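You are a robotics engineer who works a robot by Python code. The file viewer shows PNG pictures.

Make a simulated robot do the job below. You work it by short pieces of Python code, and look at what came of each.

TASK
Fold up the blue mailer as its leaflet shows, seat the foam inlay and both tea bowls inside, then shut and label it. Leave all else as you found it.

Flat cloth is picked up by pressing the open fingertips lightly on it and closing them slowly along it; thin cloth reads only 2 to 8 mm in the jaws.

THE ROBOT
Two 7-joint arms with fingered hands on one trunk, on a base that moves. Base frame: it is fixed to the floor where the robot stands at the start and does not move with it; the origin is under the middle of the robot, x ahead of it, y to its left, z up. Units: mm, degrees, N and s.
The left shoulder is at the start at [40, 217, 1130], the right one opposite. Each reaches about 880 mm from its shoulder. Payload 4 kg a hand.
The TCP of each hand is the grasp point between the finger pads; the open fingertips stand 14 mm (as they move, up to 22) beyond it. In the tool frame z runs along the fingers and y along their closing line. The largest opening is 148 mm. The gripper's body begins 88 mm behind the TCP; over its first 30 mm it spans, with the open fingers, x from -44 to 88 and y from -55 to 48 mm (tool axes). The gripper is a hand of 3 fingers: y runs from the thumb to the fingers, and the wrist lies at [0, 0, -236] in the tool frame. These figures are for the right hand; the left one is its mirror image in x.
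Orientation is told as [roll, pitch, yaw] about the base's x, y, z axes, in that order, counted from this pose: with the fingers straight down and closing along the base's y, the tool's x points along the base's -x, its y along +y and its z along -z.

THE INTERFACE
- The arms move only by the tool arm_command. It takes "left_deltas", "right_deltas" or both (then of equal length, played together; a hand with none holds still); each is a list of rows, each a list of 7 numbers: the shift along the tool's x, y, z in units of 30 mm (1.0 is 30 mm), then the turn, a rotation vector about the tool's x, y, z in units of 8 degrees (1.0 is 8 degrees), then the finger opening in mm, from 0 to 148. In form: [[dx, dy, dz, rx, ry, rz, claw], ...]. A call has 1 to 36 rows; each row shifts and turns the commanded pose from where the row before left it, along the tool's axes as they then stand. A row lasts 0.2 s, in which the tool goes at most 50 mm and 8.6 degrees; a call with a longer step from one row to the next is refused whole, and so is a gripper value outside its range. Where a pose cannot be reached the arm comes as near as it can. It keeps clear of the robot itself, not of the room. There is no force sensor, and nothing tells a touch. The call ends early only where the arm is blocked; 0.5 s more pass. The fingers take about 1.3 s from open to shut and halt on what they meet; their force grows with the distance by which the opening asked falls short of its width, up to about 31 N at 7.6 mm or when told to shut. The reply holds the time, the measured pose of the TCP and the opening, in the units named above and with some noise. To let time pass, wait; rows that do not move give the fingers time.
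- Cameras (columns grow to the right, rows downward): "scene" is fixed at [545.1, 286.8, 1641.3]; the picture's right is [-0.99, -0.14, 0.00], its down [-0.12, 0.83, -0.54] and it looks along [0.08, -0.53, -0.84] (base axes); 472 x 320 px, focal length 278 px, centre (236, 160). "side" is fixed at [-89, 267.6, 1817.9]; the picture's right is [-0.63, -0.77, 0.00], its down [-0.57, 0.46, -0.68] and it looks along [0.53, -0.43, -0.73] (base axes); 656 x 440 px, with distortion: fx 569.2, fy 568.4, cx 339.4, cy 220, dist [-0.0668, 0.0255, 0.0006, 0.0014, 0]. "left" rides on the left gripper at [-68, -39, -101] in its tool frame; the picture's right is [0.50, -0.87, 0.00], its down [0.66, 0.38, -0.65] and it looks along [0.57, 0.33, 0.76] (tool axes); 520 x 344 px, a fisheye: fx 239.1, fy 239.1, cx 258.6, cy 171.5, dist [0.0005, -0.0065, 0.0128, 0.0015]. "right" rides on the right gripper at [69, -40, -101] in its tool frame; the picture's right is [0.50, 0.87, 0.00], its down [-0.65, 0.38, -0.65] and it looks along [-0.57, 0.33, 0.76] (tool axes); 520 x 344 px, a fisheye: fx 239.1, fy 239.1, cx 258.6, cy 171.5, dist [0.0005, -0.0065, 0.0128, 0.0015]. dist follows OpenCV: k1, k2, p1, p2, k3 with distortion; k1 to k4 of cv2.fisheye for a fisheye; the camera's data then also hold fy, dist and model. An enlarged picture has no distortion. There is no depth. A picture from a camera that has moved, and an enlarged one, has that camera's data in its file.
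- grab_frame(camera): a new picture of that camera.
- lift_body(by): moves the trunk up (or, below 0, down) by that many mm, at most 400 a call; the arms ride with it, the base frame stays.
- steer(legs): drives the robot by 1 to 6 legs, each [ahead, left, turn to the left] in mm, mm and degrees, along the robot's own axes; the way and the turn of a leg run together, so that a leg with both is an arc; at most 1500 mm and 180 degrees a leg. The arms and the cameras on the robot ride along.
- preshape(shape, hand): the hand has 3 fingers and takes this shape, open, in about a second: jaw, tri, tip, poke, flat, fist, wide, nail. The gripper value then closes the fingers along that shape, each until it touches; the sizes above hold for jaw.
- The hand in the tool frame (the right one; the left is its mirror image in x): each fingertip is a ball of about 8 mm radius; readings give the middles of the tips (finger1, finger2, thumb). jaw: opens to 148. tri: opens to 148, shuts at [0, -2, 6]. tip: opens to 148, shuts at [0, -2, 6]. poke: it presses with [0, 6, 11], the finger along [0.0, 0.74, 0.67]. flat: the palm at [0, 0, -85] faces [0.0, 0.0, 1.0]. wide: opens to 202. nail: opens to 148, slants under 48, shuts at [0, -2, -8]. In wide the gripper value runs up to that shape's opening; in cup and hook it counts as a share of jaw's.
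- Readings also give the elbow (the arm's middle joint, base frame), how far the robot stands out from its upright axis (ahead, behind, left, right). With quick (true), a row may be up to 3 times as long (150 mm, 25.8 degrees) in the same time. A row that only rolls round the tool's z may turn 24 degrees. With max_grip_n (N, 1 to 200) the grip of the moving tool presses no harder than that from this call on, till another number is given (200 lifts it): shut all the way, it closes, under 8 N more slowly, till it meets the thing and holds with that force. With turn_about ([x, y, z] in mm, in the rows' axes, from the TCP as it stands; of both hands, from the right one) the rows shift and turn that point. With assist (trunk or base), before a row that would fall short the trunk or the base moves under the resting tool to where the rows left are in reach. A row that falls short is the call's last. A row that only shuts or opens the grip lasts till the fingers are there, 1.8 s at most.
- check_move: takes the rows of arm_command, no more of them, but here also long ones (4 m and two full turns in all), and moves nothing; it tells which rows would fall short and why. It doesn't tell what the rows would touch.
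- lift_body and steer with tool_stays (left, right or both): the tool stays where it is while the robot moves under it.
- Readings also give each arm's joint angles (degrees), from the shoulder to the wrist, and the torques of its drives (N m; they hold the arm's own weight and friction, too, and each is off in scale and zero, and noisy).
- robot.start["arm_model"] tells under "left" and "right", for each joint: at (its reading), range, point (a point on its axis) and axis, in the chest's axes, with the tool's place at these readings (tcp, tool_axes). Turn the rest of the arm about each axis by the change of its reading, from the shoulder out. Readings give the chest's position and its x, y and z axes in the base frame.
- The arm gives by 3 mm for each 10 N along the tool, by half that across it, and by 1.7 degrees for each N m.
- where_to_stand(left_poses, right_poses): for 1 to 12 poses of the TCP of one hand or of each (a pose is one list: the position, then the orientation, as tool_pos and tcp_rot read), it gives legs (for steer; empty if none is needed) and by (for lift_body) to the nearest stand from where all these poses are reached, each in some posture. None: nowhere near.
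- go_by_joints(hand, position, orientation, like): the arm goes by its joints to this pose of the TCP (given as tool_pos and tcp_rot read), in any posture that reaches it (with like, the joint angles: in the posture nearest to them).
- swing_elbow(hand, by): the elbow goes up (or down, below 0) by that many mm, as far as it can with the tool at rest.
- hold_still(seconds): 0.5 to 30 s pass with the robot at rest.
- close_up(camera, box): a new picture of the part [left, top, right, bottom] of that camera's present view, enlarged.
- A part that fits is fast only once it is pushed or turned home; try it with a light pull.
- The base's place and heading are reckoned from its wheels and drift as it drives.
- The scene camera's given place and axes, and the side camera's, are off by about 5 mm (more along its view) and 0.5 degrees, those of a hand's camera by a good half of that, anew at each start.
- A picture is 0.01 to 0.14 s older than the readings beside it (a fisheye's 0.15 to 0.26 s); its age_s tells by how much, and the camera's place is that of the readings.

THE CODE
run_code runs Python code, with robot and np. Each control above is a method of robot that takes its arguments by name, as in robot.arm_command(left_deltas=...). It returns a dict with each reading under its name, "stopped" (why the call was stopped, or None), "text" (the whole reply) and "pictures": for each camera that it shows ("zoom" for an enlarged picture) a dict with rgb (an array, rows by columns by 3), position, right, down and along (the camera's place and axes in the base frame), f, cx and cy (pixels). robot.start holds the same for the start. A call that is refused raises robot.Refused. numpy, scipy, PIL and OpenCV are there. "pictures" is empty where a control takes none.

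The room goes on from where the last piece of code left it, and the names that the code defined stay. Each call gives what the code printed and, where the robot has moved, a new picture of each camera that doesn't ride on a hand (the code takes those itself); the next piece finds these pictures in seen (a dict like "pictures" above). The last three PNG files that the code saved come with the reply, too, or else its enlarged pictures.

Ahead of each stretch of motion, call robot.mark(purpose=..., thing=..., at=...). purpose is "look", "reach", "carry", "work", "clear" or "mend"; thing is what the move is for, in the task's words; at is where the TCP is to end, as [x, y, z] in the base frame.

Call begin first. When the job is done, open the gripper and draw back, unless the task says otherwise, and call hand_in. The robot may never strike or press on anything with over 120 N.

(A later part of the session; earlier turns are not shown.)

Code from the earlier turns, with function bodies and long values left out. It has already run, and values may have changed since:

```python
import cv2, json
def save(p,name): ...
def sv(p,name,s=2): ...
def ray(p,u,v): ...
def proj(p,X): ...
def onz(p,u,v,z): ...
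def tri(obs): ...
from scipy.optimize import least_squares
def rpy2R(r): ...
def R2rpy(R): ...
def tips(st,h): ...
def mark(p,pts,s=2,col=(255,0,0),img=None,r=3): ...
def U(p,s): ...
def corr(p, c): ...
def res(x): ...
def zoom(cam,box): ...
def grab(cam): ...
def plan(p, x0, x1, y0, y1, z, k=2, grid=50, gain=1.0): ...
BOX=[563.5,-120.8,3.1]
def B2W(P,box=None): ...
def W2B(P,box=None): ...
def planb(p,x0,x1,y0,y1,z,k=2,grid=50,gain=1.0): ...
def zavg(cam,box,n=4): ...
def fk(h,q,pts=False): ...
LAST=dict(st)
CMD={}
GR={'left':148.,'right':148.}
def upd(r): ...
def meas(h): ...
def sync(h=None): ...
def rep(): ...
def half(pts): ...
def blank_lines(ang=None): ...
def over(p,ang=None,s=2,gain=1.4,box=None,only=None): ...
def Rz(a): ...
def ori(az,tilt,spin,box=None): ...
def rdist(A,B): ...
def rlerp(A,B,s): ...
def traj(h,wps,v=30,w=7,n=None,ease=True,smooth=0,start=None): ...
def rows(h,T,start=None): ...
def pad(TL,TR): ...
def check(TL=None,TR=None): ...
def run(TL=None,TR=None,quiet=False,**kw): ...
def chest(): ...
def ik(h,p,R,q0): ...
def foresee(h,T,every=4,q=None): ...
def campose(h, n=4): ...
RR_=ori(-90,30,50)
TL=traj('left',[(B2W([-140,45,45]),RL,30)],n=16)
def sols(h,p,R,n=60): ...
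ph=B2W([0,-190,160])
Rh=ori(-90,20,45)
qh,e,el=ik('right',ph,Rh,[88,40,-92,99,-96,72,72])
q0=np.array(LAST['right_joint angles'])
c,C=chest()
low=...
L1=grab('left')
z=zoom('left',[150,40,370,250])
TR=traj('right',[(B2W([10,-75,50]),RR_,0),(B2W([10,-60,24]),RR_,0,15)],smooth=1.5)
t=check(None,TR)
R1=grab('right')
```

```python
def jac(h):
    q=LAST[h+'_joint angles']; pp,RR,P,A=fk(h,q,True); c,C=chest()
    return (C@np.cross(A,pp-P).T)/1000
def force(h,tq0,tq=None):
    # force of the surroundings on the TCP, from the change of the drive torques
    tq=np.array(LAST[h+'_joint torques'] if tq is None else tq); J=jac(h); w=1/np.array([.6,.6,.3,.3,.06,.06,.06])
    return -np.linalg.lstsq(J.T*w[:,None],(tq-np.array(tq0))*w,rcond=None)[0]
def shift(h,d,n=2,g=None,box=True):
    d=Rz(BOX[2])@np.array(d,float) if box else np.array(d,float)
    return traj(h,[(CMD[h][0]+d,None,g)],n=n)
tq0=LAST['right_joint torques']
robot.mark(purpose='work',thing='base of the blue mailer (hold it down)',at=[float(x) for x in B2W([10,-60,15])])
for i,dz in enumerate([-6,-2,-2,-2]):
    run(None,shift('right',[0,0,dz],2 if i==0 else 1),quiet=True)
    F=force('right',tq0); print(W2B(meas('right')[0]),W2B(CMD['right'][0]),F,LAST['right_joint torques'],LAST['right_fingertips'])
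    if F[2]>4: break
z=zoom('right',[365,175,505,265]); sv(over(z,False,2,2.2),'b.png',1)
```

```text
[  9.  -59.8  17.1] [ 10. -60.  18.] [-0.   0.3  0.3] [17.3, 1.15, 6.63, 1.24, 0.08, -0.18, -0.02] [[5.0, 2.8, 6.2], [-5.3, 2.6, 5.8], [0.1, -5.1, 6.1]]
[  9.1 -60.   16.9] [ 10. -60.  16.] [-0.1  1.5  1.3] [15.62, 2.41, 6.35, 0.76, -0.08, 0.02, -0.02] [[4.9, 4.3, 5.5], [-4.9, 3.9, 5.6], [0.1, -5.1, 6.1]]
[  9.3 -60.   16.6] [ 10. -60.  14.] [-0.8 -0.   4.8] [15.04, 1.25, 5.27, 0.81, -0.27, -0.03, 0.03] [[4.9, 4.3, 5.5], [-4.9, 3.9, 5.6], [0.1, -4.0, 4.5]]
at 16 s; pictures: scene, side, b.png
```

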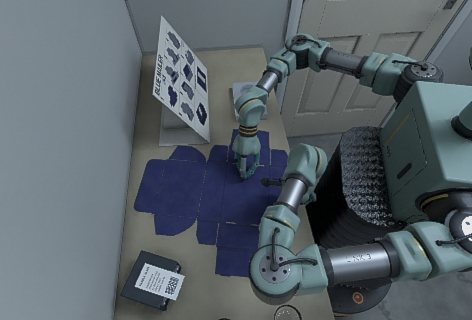

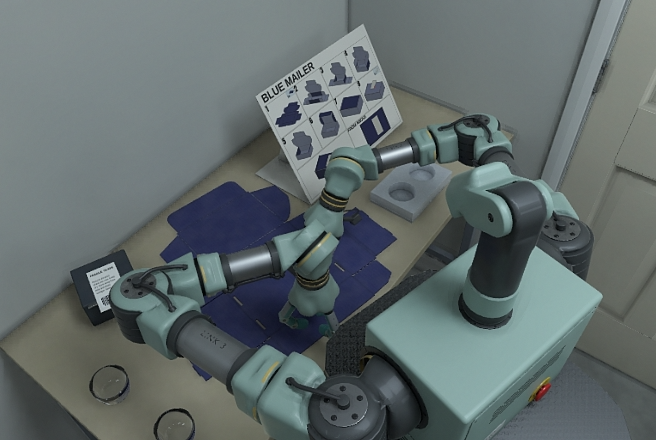

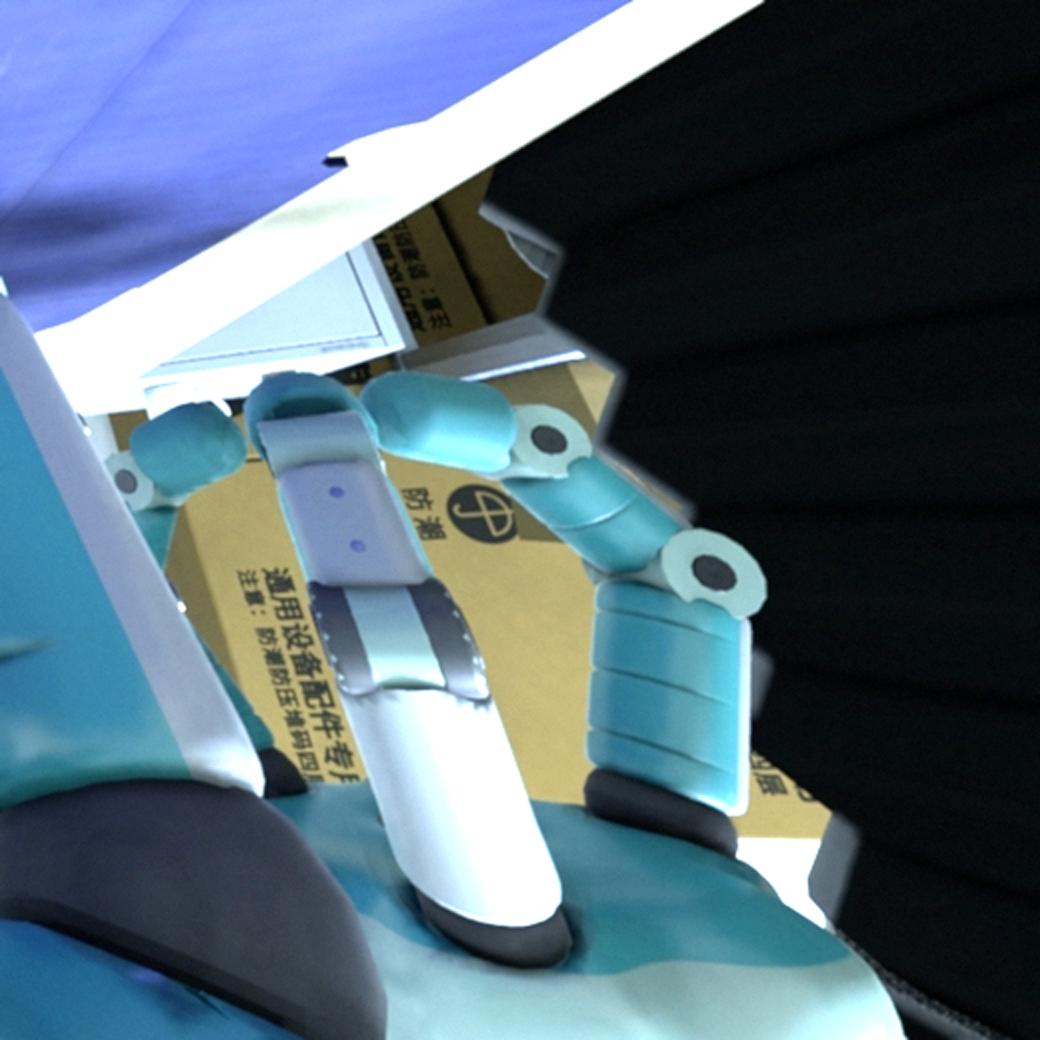

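```python
def tipsB(h): return W2B(tips(LAST,h))
OFF={'left':np.zeros(3),'right':np.zeros(3)}
def learn(h):  # sag of the arm in free air
    OFF[h]=meas(h)[0]-CMD[h][0]
learn('left')
f2=np.array([18.8,10.8,-8.0])
RL=ori(180,9,30)
def at_tip(h,Pb,R,t): return B2W(Pb)-R@t-OFF[h]
TL=traj('left',[(at_tip('left',[-164,45,14],RL,f2),RL,None)],v=12)
t=check(TL); print(t); assert t.startswith('every')
robot.mark(purpose='reach',thing='front wall of the blue mailer',at=[float(x) for x in TL[-1][0]])
run(TL); print(tipsB('left'),LAST['left_fingertips'])
tqL=LAST['left_joint torques']; learn('left')
for i in range(5):
    run(shift('left',[0,0,-2],1),quiet=True)
    F=force('left',tqL); e=meas('left')[0]-CMD['left'][0]-OFF['left']; print(tipsB('left')[1],e,F,LAST['left_fingertips'])
    if e[2]>1.2 or F[2]>3: break
def upright(p,s=1,gain=1.5):
    a=over(p,False,s,gain); return a[::-1,::-1].copy()
z=zoom('right',[380,140,480,220]); sv(upright(z,2,1.5),'b.png',1)
z=zoom('left',[190,90,330,230]); sv(over(z,False,2,1.4),'a.png',1)
```

```text
every row is in reach
left fingertips at the last pose, as now bent (base frame): [[428.0, -63.0, 821.0], [396.0, -85.0, 815.0], [430.0, -103.0, 821.0]]
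left box [-141.3   45.8    9.2] err [0.1 1.4 2.6] [-0.1  0.2 -0. ] w 28.3 q [  83.   19. -102.  135. -147.  108.   26.] tq [14.86, -0.72, 5.62, 1.01, -0.11, 0.09, 0.04]
right box [ 10.5 -59.9  18.4] err [0.5 0.2 4.4] [-0.1 -0.  -0.2] w 0.0 q [  79.   35.  -93.   99. -102.   66.   79.] tq [14.99, 1.23, 4.66, 0.83, -0.2, 0.06, -0.05]
t 17.9 stopped None
[[-131.1   66.    18.4]
 [-164.    45.8   13.8]
 [-131.    26.3   19.1]] [[-20.1, 11.7, -7.5], [18.8, 10.8, -8.0], [-0.4, -22.8, -8.2]]
[-164.6   44.9   11.9] [-0.6 -0.9  0.1] [-0.3 -0.1  0.8] [[-20.1, 11.7, -7.5], [18.8, 10.8, -8.0], [-0.4, -22.8, -8.2]]
[-164.5   45.1    9.3] [-0.5 -0.7 -0.5] [-0.4 -0.5  0.1] [[-20.1, 11.7, -7.5], [18.8, 10.8, -8.0], [-0.4, -22.8, -8.2]]
[-164.1   45.3    7.5] [-0.1 -0.5 -0.3] [ 0.  -0.2 -0.4] [[-20.1, 11.7, -7.5], [18.8, 10.8, -8.0], [-0.4, -22.8, -8.2]]
[-166.6   45.1    5.6] [-2.6 -0.8 -0.2] [ 0.5 -0.  -0.7] [[-20.1, 11.7, -7.5], [18.8, 10.8, -8.0], [-0.4, -22.8, -8.2]]
[-164.6   44.9    5.6] [-0.5 -1.   1.2] [ 0.1 -0.2  2.7] [[-20.1, 11.7, -7.5], [18.7, 10.9, -8.6], [-0.4, -22.8, -8.2]]
at 21 s; pictures: scene, side, b.png, a.png
```

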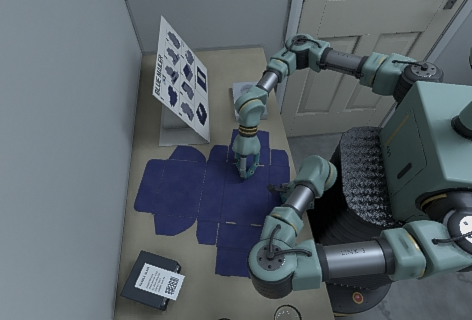

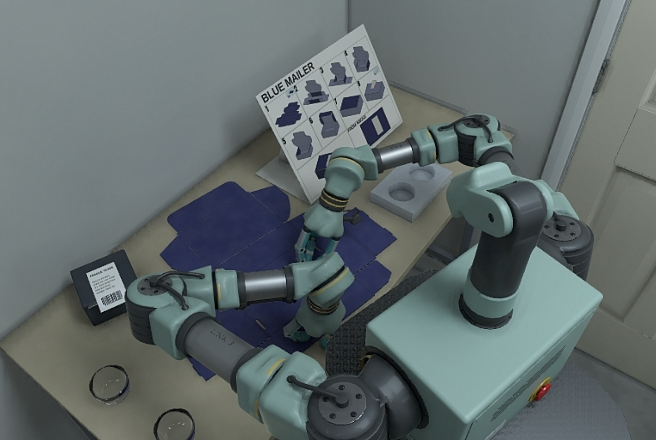

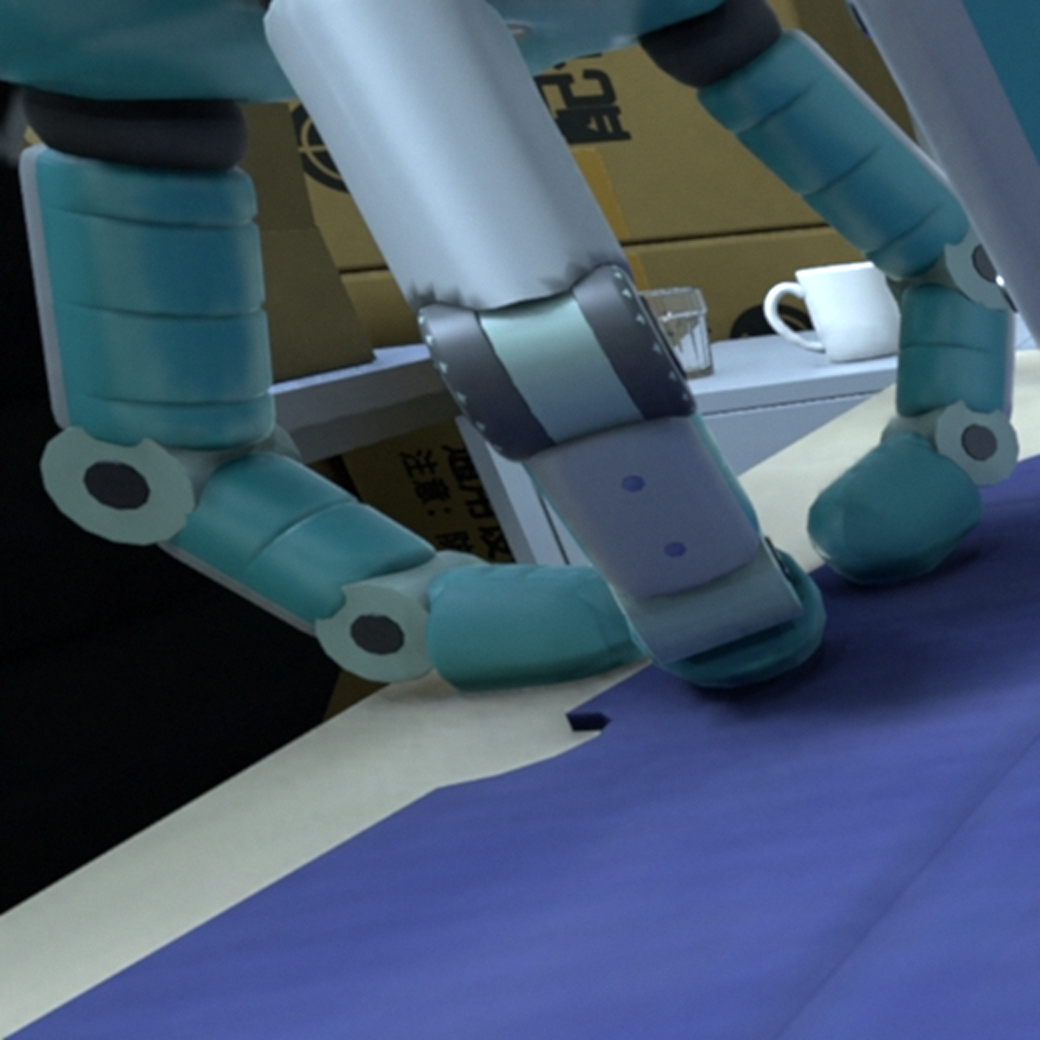

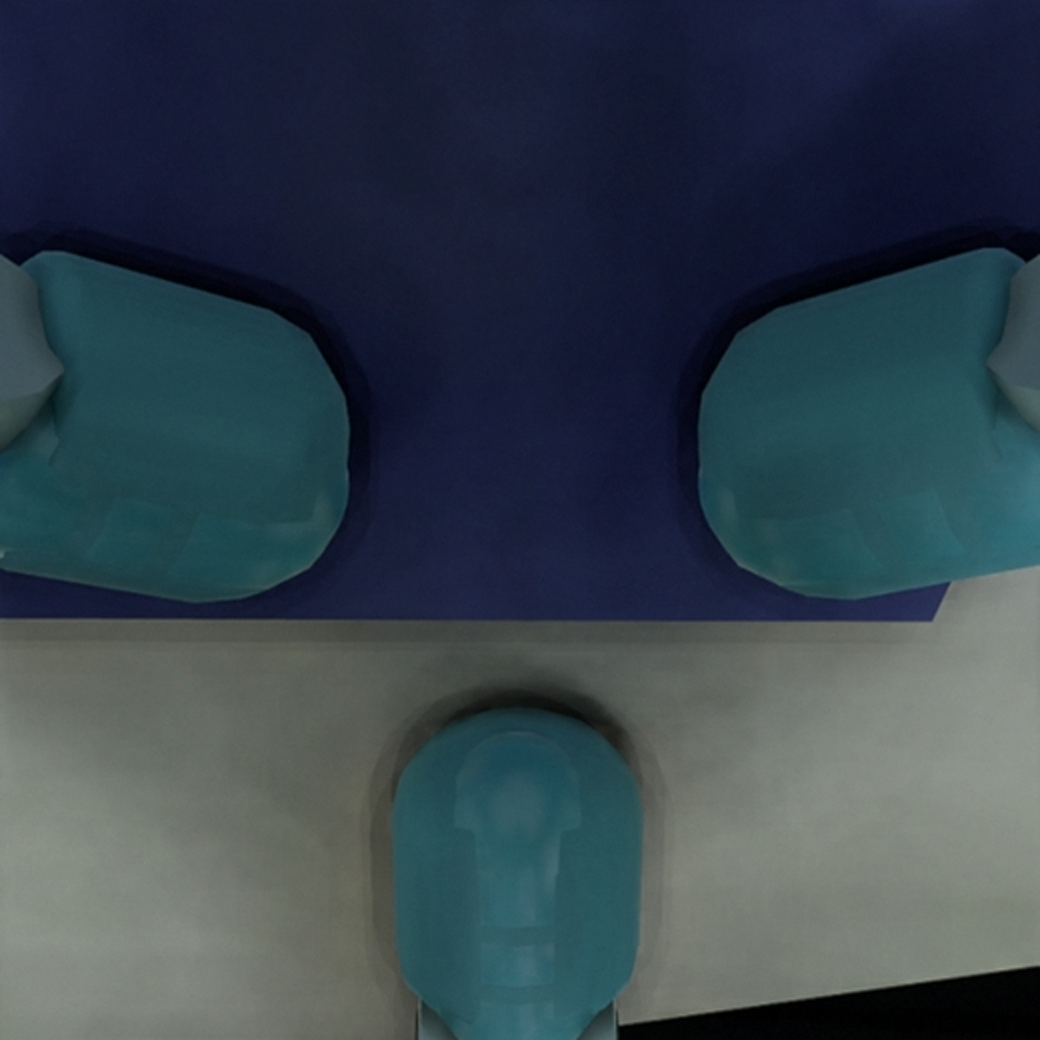

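```python
robot.mark(purpose='work',thing='front wall of the blue mailer',at=[float(x) for x in CMD['left'][0]+[16,1,0]])
ims=[]
for d in (9,4,4):
    run(shift('left',[d,0,0],3 if d>5 else 2),quiet=True)
    F=force('left',tqL); e=meas('left')[0]-CMD['left'][0]-OFF['left']; print(tipsB('left')[1],e,F,LAST['left_fingertips'],force('right',tq0))
    z=zoom('right',[380,140,480,220]); z2=zoom('left',[190,90,330,230])
    ims.append(np.vstack([upright(z,1,1.5)[100:450],over(z2,False,1,1.6)[100:450]]))
sv(np.hstack(ims),'a.png',1)
```

```text
[-159.3   44.9    5.8] [-2.5 -1.3  1.7] [-1.2 -0.5  1.9] [[-20.1, 11.7, -7.5], [20.1, 11.9, -8.5], [0.1, -22.9, -9.0]] [0.2 0.3 5.2]
[-155.5   44.7    5.5] [-1.9 -1.2  1.4] [-2.7 -0.5  3.7] [[-20.1, 11.7, -7.5], [21.0, 12.1, -8.6], [-0.2, -22.3, -8.2]] [0.2 0.3 4.9]
[-155.5   45.7    6.4] [-4.9 -1.1  2.4] [-6.7 -0.3  7. ] [[-20.1, 11.7, -7.5], [21.5, 13.3, -8.5], [-0.2, -22.3, -8.2]] [1.7 0.2 4.2]
at 24 s; pictures: scene, side, a.png
```

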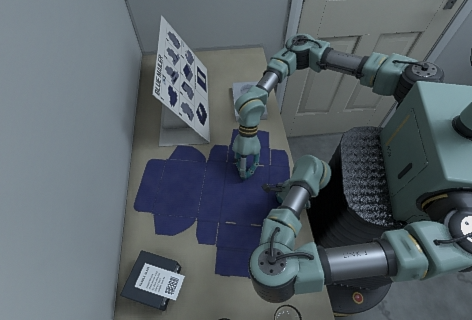

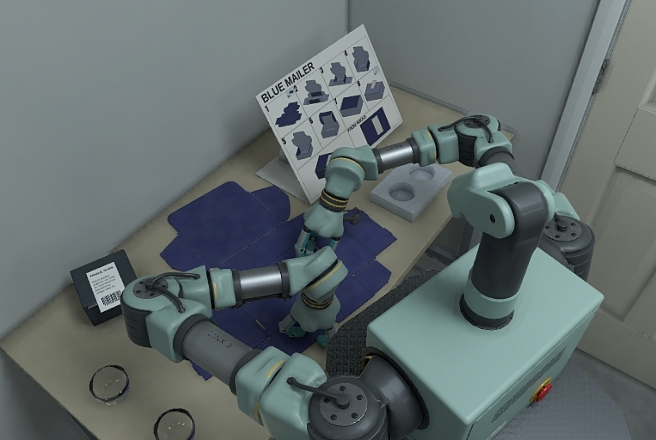

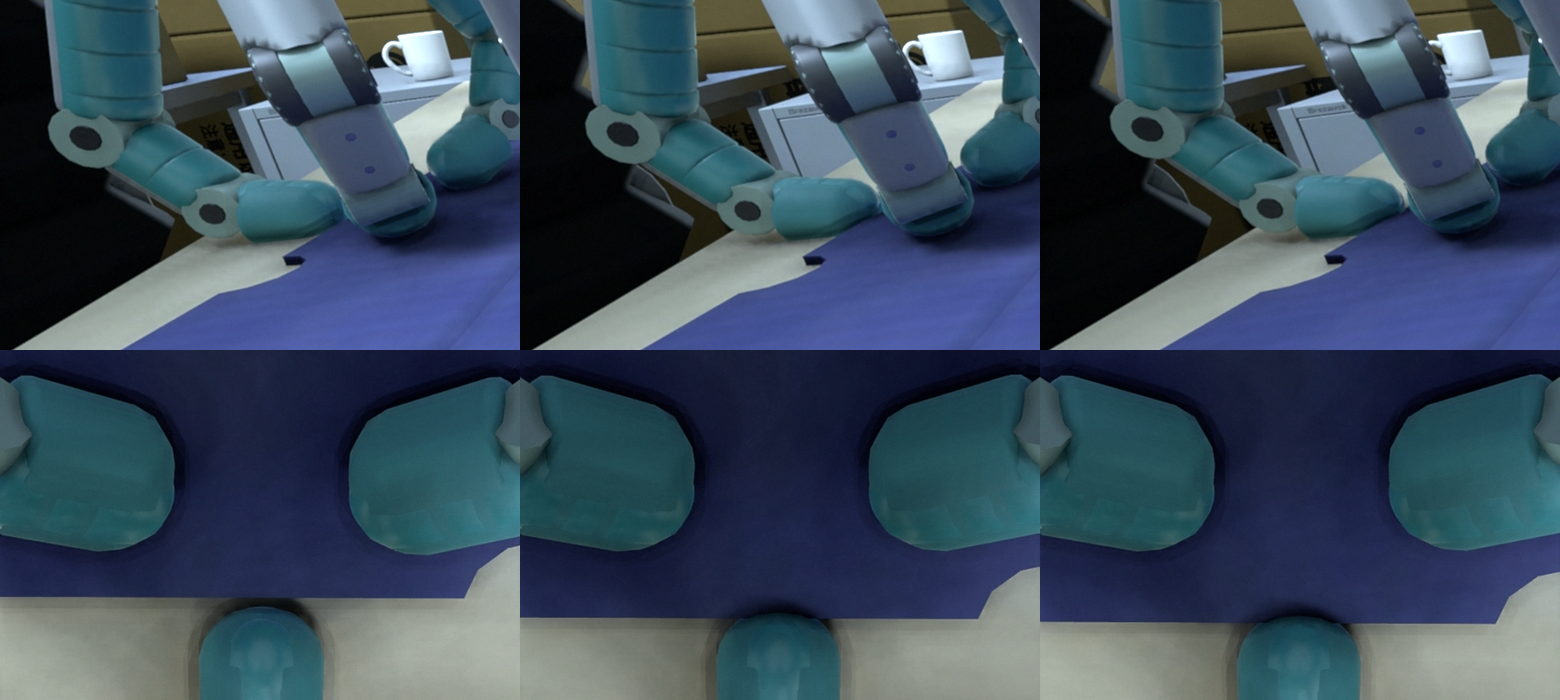

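```python
def onplane(p,o,ex,ey,a0,a1,b0,b1,k=8,grid=10,gain=1.5):
    # picture on the plane o + a*ex + b*ey (box frame); a to the right, b up
    H=int((b1-b0)*k);W=int((a1-a0)*k)
    aa=a0+(np.arange(W)+.5)/k; bb=b1-(np.arange(H)+.5)/k
    A_,B_=np.meshgrid(aa,bb)
    P=np.array(o,float)+A_.reshape(-1,1)*np.array(ex,float)+B_.reshape(-1,1)*np.array(ey,float)
    q=proj(p,B2W(P)).reshape(H,W,2).astype(np.float32)
    a=np.clip(cv2.remap(p['rgb'],q[...,0],q[...,1],cv2.INTER_CUBIC).astype(float)*gain,0,255).astype(np.uint8)
    if grid:
        for x in np.arange(np.ceil(a0/grid)*grid,a1,grid):
            cv2.putText(a,str(int(x)),(int((x-a0)*k)-12,12),0,.4,(255,255,0),1)
            for y in np.arange(np.ceil(b0/grid)*grid,b1,grid): cv2.drawMarker(a,(int((x-a0)*k),int((b1-y)*k)),(255,255,0),cv2.MARKER_CROSS,5,1)
        for y in np.arange(np.ceil(b0/grid)*grid,b1,grid): cv2.putText(a,str(int(y)),(2,int((b1-y)*k)+4),0,.4,(255,255,0),1)
    return a
z=zavg('right',[400,145,460,205],4); print(W2B(z['position']))
sv(onplane(z,[0,45,0],[1,0,0],[0,0,1],-215,-130,-15,45,14,10,2.0),'a.png',1)
z=zavg('left',[130,95,250,200],3); sv(over(z,False,2,2.2),'b.png',1)
print(tipsB('left'))
```

```text
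[  -4.1 -177.8   66.5]
[[-118.9   65.2   10.7]
 [-155.5   45.7    6.4]
 [-119.2   25.8   11.4]]
at 24 s; pictures: a.png, b.png
```

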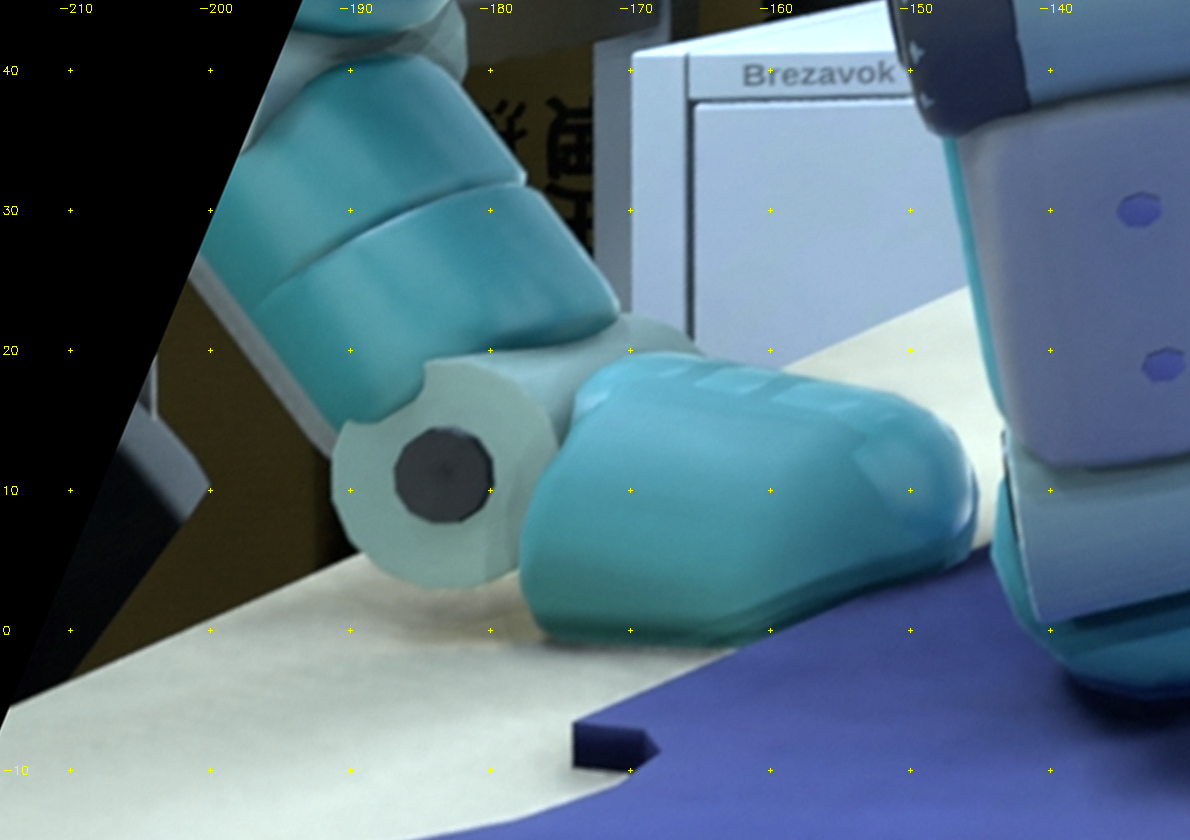

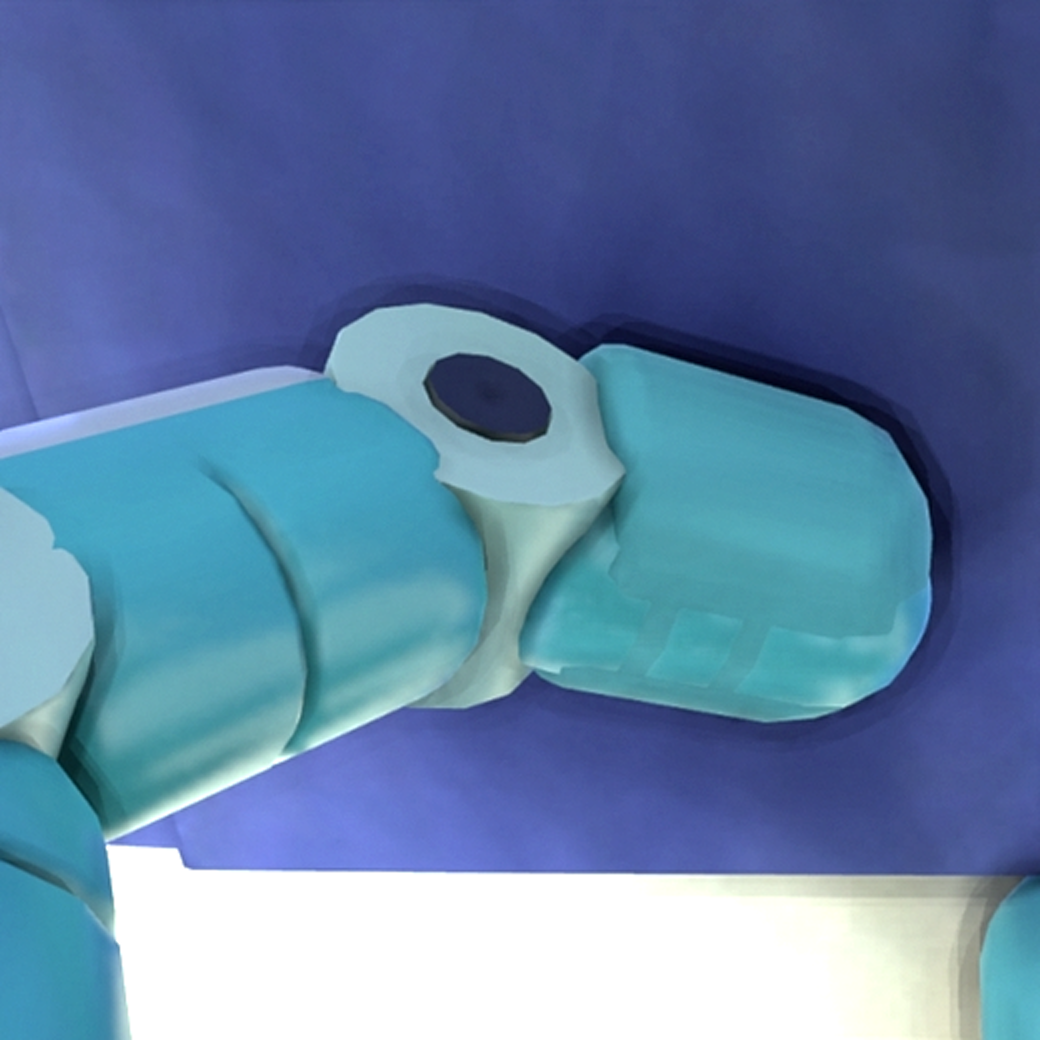

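```python
ims=[]
for d in ([0,0,2.5],[0.3,0,2.5],[0.5,0,3]):
    run(shift('left',d,3),quiet=True)
    F=force('left',tqL); e=meas('left')[0]-CMD['left'][0]-OFF['left']; print(tipsB('left')[1],e,F,LAST['left_fingertips'],force('right',tq0))
    z=zoom('right',[390,135,470,205]); 
    ims.append(onplane(z,[0,45,0],[1,0,0],[0,0,1],-200,-125,-25,35,7,10,2.0))
sv(np.hstack(ims),'a.png',1)
```

```text
[-153.2   45.4    5.9] [-3.9 -0.3  1.3] [-5.  -0.   1.7] [[-20.1, 11.7, -7.5], [21.2, 11.8, -6.6], [-0.2, -22.3, -8.2]] [1.9 0.5 5.3]
[-150.9   46.3    8.3] [-2.8 -0.  -0.6] [-4.2  0.6 -1.6] [[-20.1, 11.7, -7.5], [19.8, 11.9, -8.3], [-0.2, -22.3, -8.2]] [2.6 1.  4.1]
[-151.8   46.4   10.2] [-4.2 -0.1 -1.7] [-3.6  0.4 -4.7] [[-20.1, 11.7, -7.5], [19.8, 11.9, -8.3], [-0.2, -22.3, -8.2]] [2.9 0.7 4.9]
at 27 s; pictures: scene, side, a.png
```

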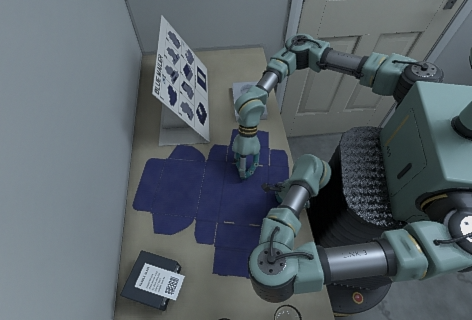

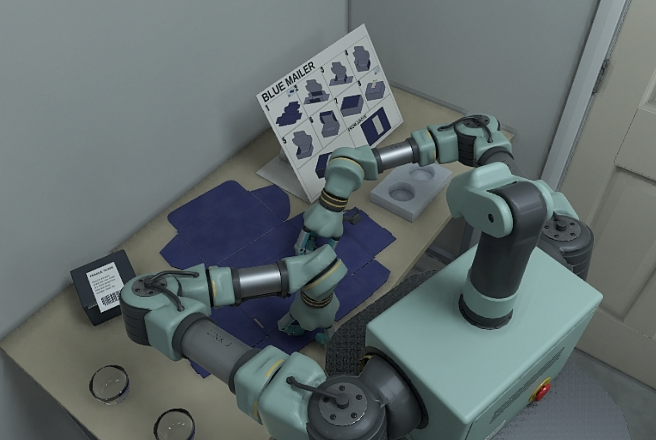

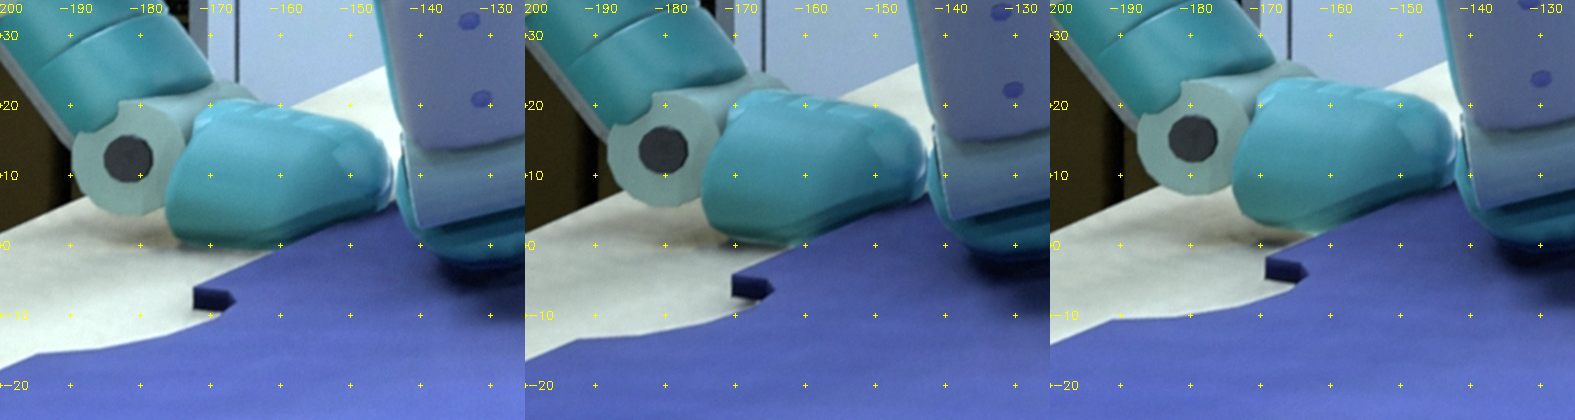

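```python
tipc=W2B(CMD['left'][0]+OFF['left']+CMD['left'][1]@f2); print('cmd tip',tipc)
def arc_front(a,r=72.5): return np.array([-r*np.cos(np.radians(a)),0,r*np.sin(np.radians(a))])
a0=4.5
base0=CMD['left'][0]-Rz(BOX[2])@arc_front(a0)
ims=[]
for k,(a1,a2) in enumerate([(4.5,11),(11,20)]):
    TL=[(base0+Rz(BOX[2])@arc_front(a),CMD['left'][1],GR['left']) for a in np.linspace(a1,a2,5)[1:]]
    run(TL,shift('right',[0,0,-1.5],1) if k==0 else None,quiet=True)
    F=force('left',tqL); e=meas('left')[0]-CMD['left'][0]-OFF['left']; print(tipsB('left')[1],e,F,LAST['left_fingertips'],force('right',tq0))
    z=zoom('right',[385,130,475,215]); 
    ims.append(onplane(z,[0,45,0],[1,0,0],[0,0,1],-200,-110,-25,55,7,10,2.0))
sv(np.hstack(ims),'a.png',1)
R1=grab('right'); sv(over(R1,dict(front=18),s=2.5,gain=1.3),'b.png',1)
```

```text
cmd tip [-146.2   45.8   11.7]
[-146.9   46.9   21.3] [-1.5  0.1  0.3] [ 0.  -0.6 -1.5] [[-20.1, 11.7, -7.5], [18.5, 11.7, -9.2], [-0.2, -22.3, -8.2]] [3.1 2.5 7.6]
[-145.4   45.5   30.6] [-1.3 -0.7 -0.2] [ 0.6 -0.2 -2. ] [[-20.1, 11.7, -7.5], [20.4, 12.1, -8.2], [-0.2, -22.3, -8.2]] [3.2 2.7 7.9]
at 29 s; pictures: scene, side, a.png, b.png
```

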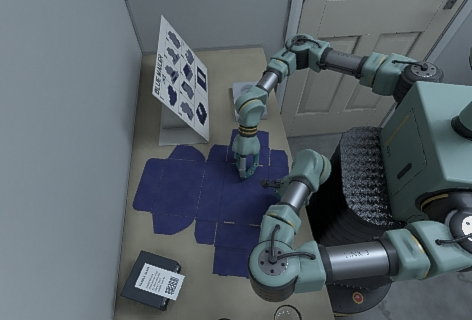

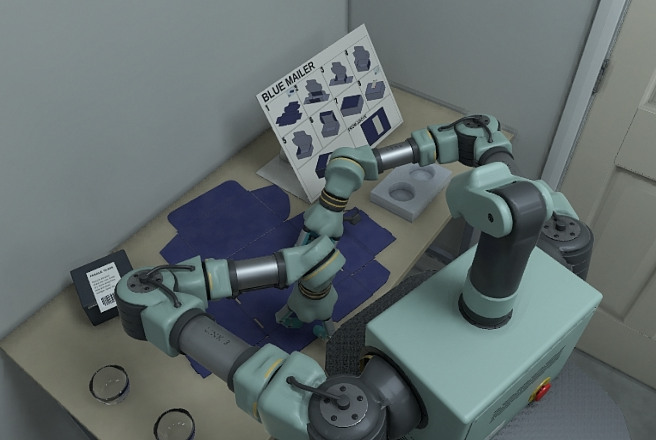

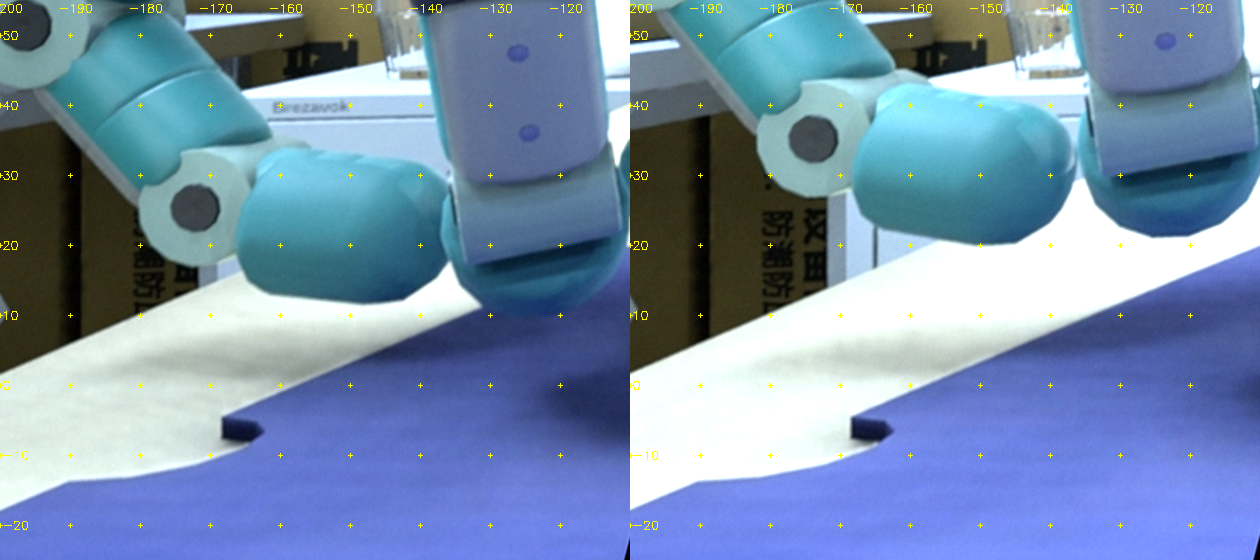

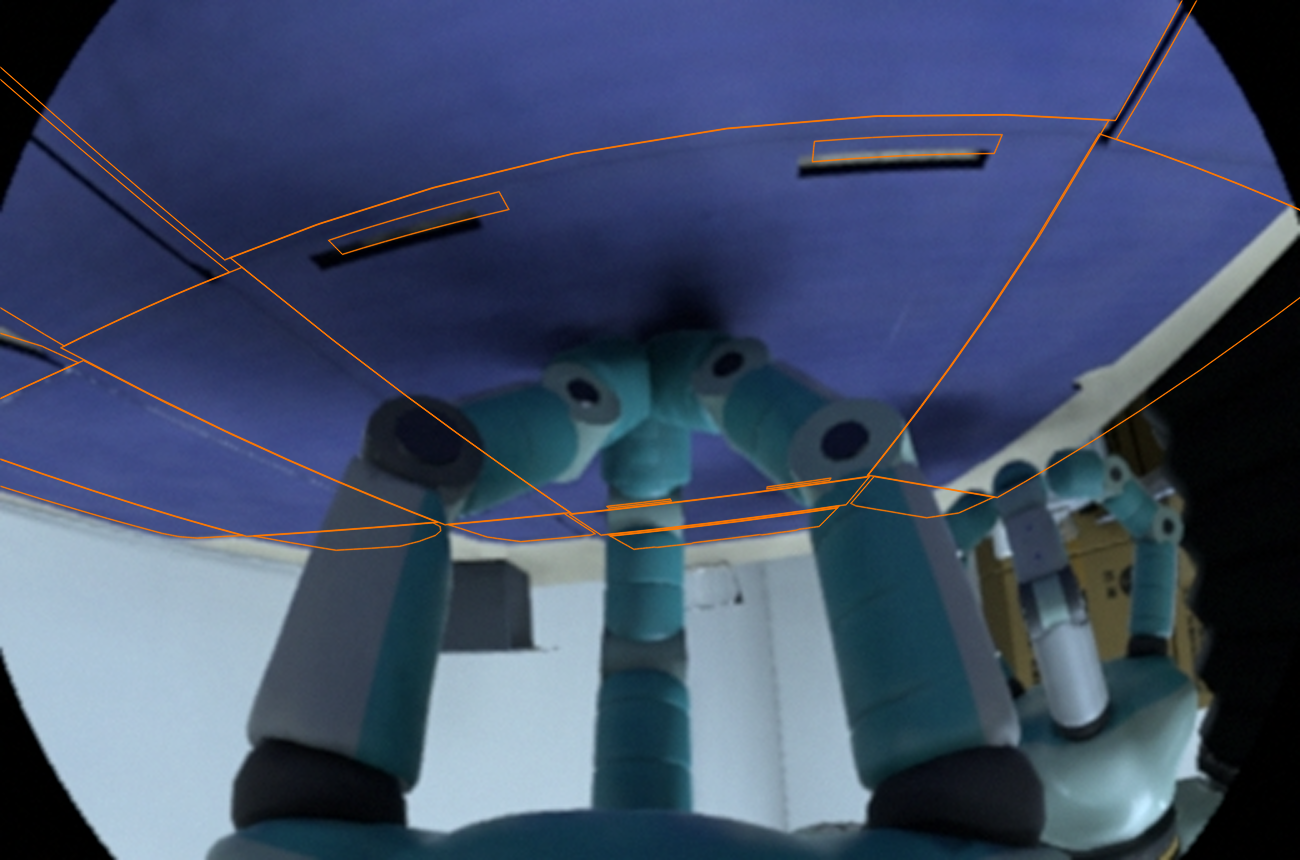

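```python
from scipy import ndimage as ndi
def blueness(rgb):
    a=rgb.astype(float)+2; return (a[...,2]-np.maximum(a[...,0],a[...,1]))/a.sum(2)*3
def fitflat(pics,ang=None,panels=None,box=None,search=12,verbose=True):
    box=np.array(box or BOX,float); Lz=blank_lines(ang)
    pts=[];nrm=[]
    for n,P in Lz.items():
        if n.startswith('slot') or (panels and n not in panels): continue
        c=P.mean(0)
        for i in range(len(P)):
            a,b=P[i],P[(i+1)%len(P)]; L=np.linalg.norm(b-a)
            if L<14: continue
            t=(b-a)/L
            for s_ in np.arange(5,L-4,4):
                x=a+t*s_; o=(x-c)-t*((x-c)@t); pts.append(x-[0,0,.7]); nrm.append(o/np.linalg.norm(o))
    pts=np.array(pts);nrm=np.array(nrm)
    for it,S in enumerate([search,5,3]):
        D=[];J=[]
        for p in pics:
            rgb=p['rgb'].astype(float); bl=blueness(p['rgb']); lum=rgb[...,0]+rgb[...,1]
            ds=np.arange(-S-3,S+3.01,.25)
            Q=pts[:,None]+nrm[:,None]*ds[None,:,None]
            q=proj(p,B2W(Q.reshape(-1,3),list(box))).reshape(len(pts),len(ds),2)
            ok=(q[...,0].min(1)>1)&(q[...,0].max(1)<bl.shape[1]-2)&(q[...,1].min(1)>1)&(q[...,1].max(1)<bl.shape[0]-2)
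            f=lambda im: ndi.map_coordinates(im,[q[...,1],q[...,0]],order=1)
            B_=f(bl);Lm=f(lum);RG=f((rgb[...,0]+1)/(rgb[...,1]+1))
            for i in np.where(ok)[0]:
                if B_[i,:4].min()>.3 and B_[i,-4:].max()<.03 and RG[i,-4:].min()>.93 and Lm[i,-2]>1.5*Lm[i,0]:
                    m=(Lm[i,:3].mean()+Lm[i,-3:].mean())/2; k=np.argmax(Lm[i]>m)
                    D.append(ds[k]-.12); x=pts[i];n=nrm[i]; J.append([n[0],n[1],np.radians(1)*(-x[1]*n[0]+x[0]*n[1])])
        D=np.array(D);J=np.array(J); J4=np.c_[J,np.ones(len(D))]
        s_=least_squares(lambda v:np.r_[J4@v-D,v[3]*3],np.zeros(4),loss='soft_l1',f_scale=.7).x
        d=Rz(box[2])@[s_[0],s_[1],0]; box=box+[d[0],d[1],s_[2]]
    if verbose: print('fit',np.round(box,2).tolist(),len(D),'rms',np.std(J4@s_-D).round(2))
    return [float(x) for x in box]
Sa=zavg('scene',[125,120,300,290],2); Da=zavg('side',[150,170,410,390],2); L1=grab('left'); R1=grab('right')
for pp in ([Sa],[Da],[L1],[Sa,Da]): nb=fitflat(pp)
sv(over(Sa,s=2.5,box=nb),'a.png',1); sv(over(L1,s=2.5,box=nb),'b.png',1)
```

```text
fit [568.13, -121.15, 2.55] 286 rms 0.49
fit [569.31, -120.62, 2.46] 258 rms 0.84
fit [565.52, -113.93, 1.88] 51 rms 0.56
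fit [568.31, -121.19, 2.57] 542 rms 1.11
at 29 s; pictures: a.png, b.png
```

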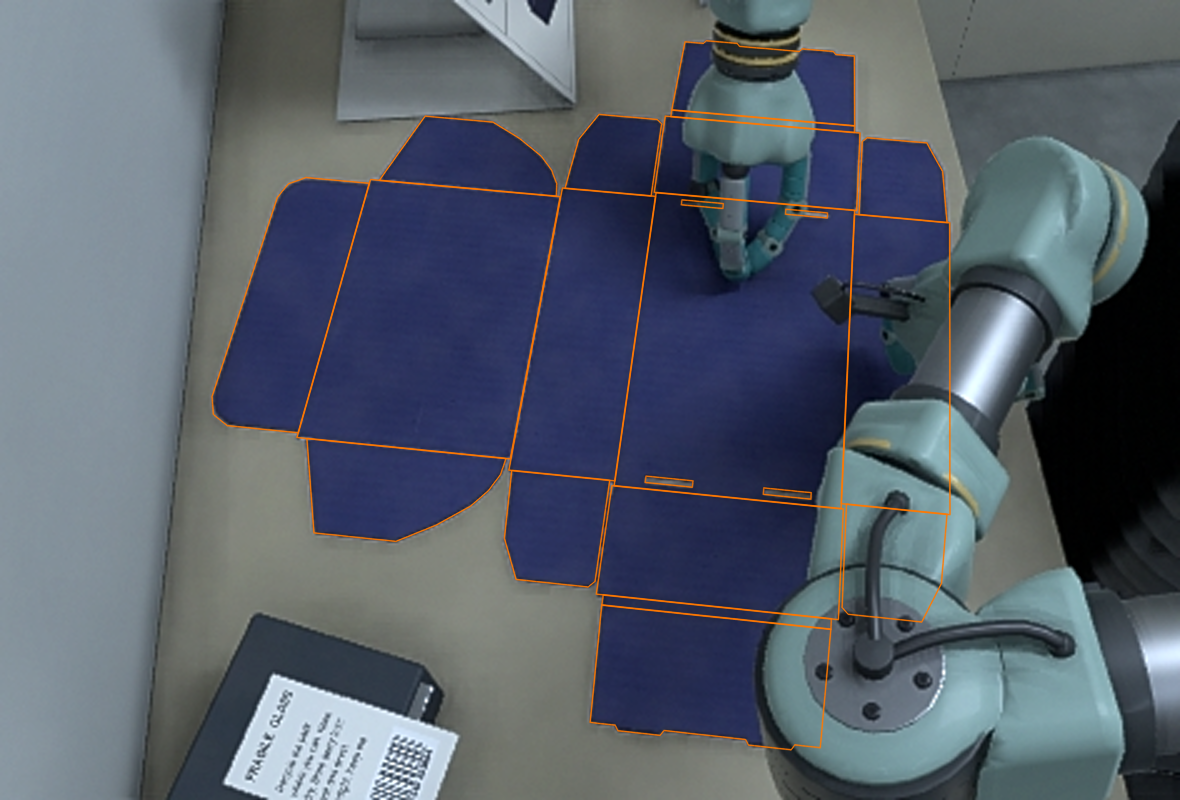

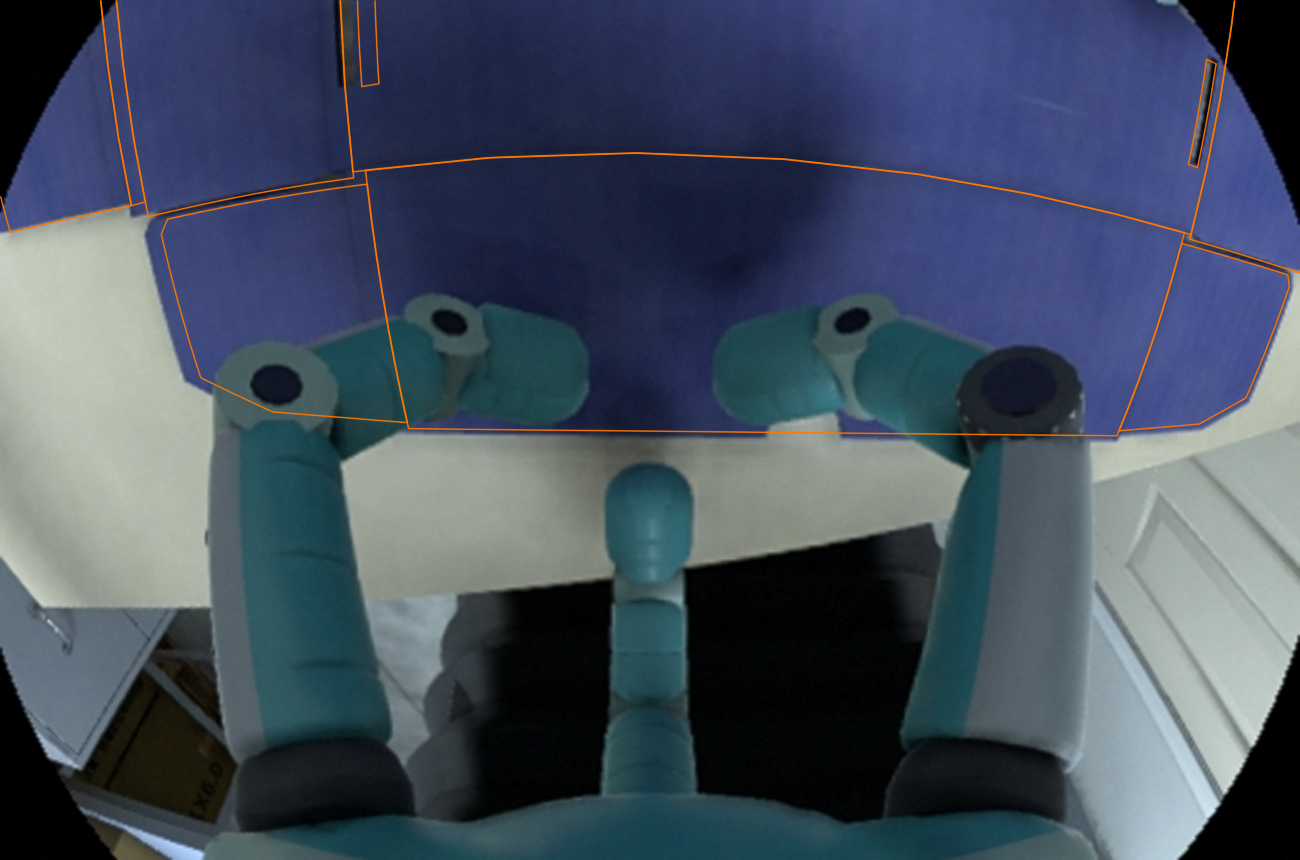

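```python
BOX=[568.3,-121.1,2.53]
OFF['left']=np.array([-0.5,0.7,2.4])
RL=ori(180,6,30)
TL=traj('left',[(at_tip('left',[-161,32,15],RL,f2),RL,None),(at_tip('left',[-160,32,4],RL,f2),RL,None,5)],v=10,smooth=.5)
TR=shift('right',[0,0,-4],4)
t=check(TL,TR); print(t); assert t.startswith('every')
robot.mark(purpose='mend',thing='front wall of the blue mailer',at=[float(x) for x in TL[-1][0]])
run(TL,TR); print(tipsB('left'),force('left',tqL),force('right',tq0),LAST['right_fingertips'],LAST['left_fingertips'])
z=zoom('right',[385,130,475,215]); 
a=onplane(z,[0,32,0],[1,0,0],[0,0,1],-200,-110,-25,55,7,10,2.0)
z2=zoom('left',[190,90,330,230]); sv(a,'a.png',1); sv(over(z2,None,1.5,1.6,only=['front']),'b.png',1)
```

```text
every row is in reach
left fingertips at the last pose, as now bent (base frame): [[439.0, -75.0, 809.0], [405.0, -96.0, 806.0], [441.0, -115.0, 810.0]]
right fingertips at the last pose, as now bent (base frame): [[570.0, -178.0, 805.0], [576.0, -172.0, 809.0], [580.0, -180.0, 805.0]]
left box [-138.1   32.4    0.1] err [-1.   1.1  4.2] [-0.2 -0.   0.1] w 29.4 q [  82.   19. -101.  130. -144.  105.   23.] tq [14.59, 0.37, 5.24, 0.54, -0.05, 0.2, -0.04]
right box [  6.6 -59.1  15.1] err [0.8 0.3 6.6] [ 0.1 -0.4 -0.2] w 0.0 q [  79.   35.  -93.   99. -102.   66.   79.] tq [9.9, 1.09, 0.51, 0.98, -0.39, 1.1, 0.0]
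t 30.9 stopped None
[[-127.4   52.7    8.7]
 [-160.6   33.2    5.4]
 [-127.7   13.3    9.5]] [-0.3 -0.7  1.4] [ 1.9  0.3 15.1] [[4.9, 4.3, 5.5], [-4.9, 3.9, 5.6], [0.1, -4.0, 4.5]] [[-20.1, 11.7, -7.5], [18.5, 11.6, -7.6], [-0.2, -22.3, -8.2]]
at 31 s; pictures: scene, side, a.png, b.png
```

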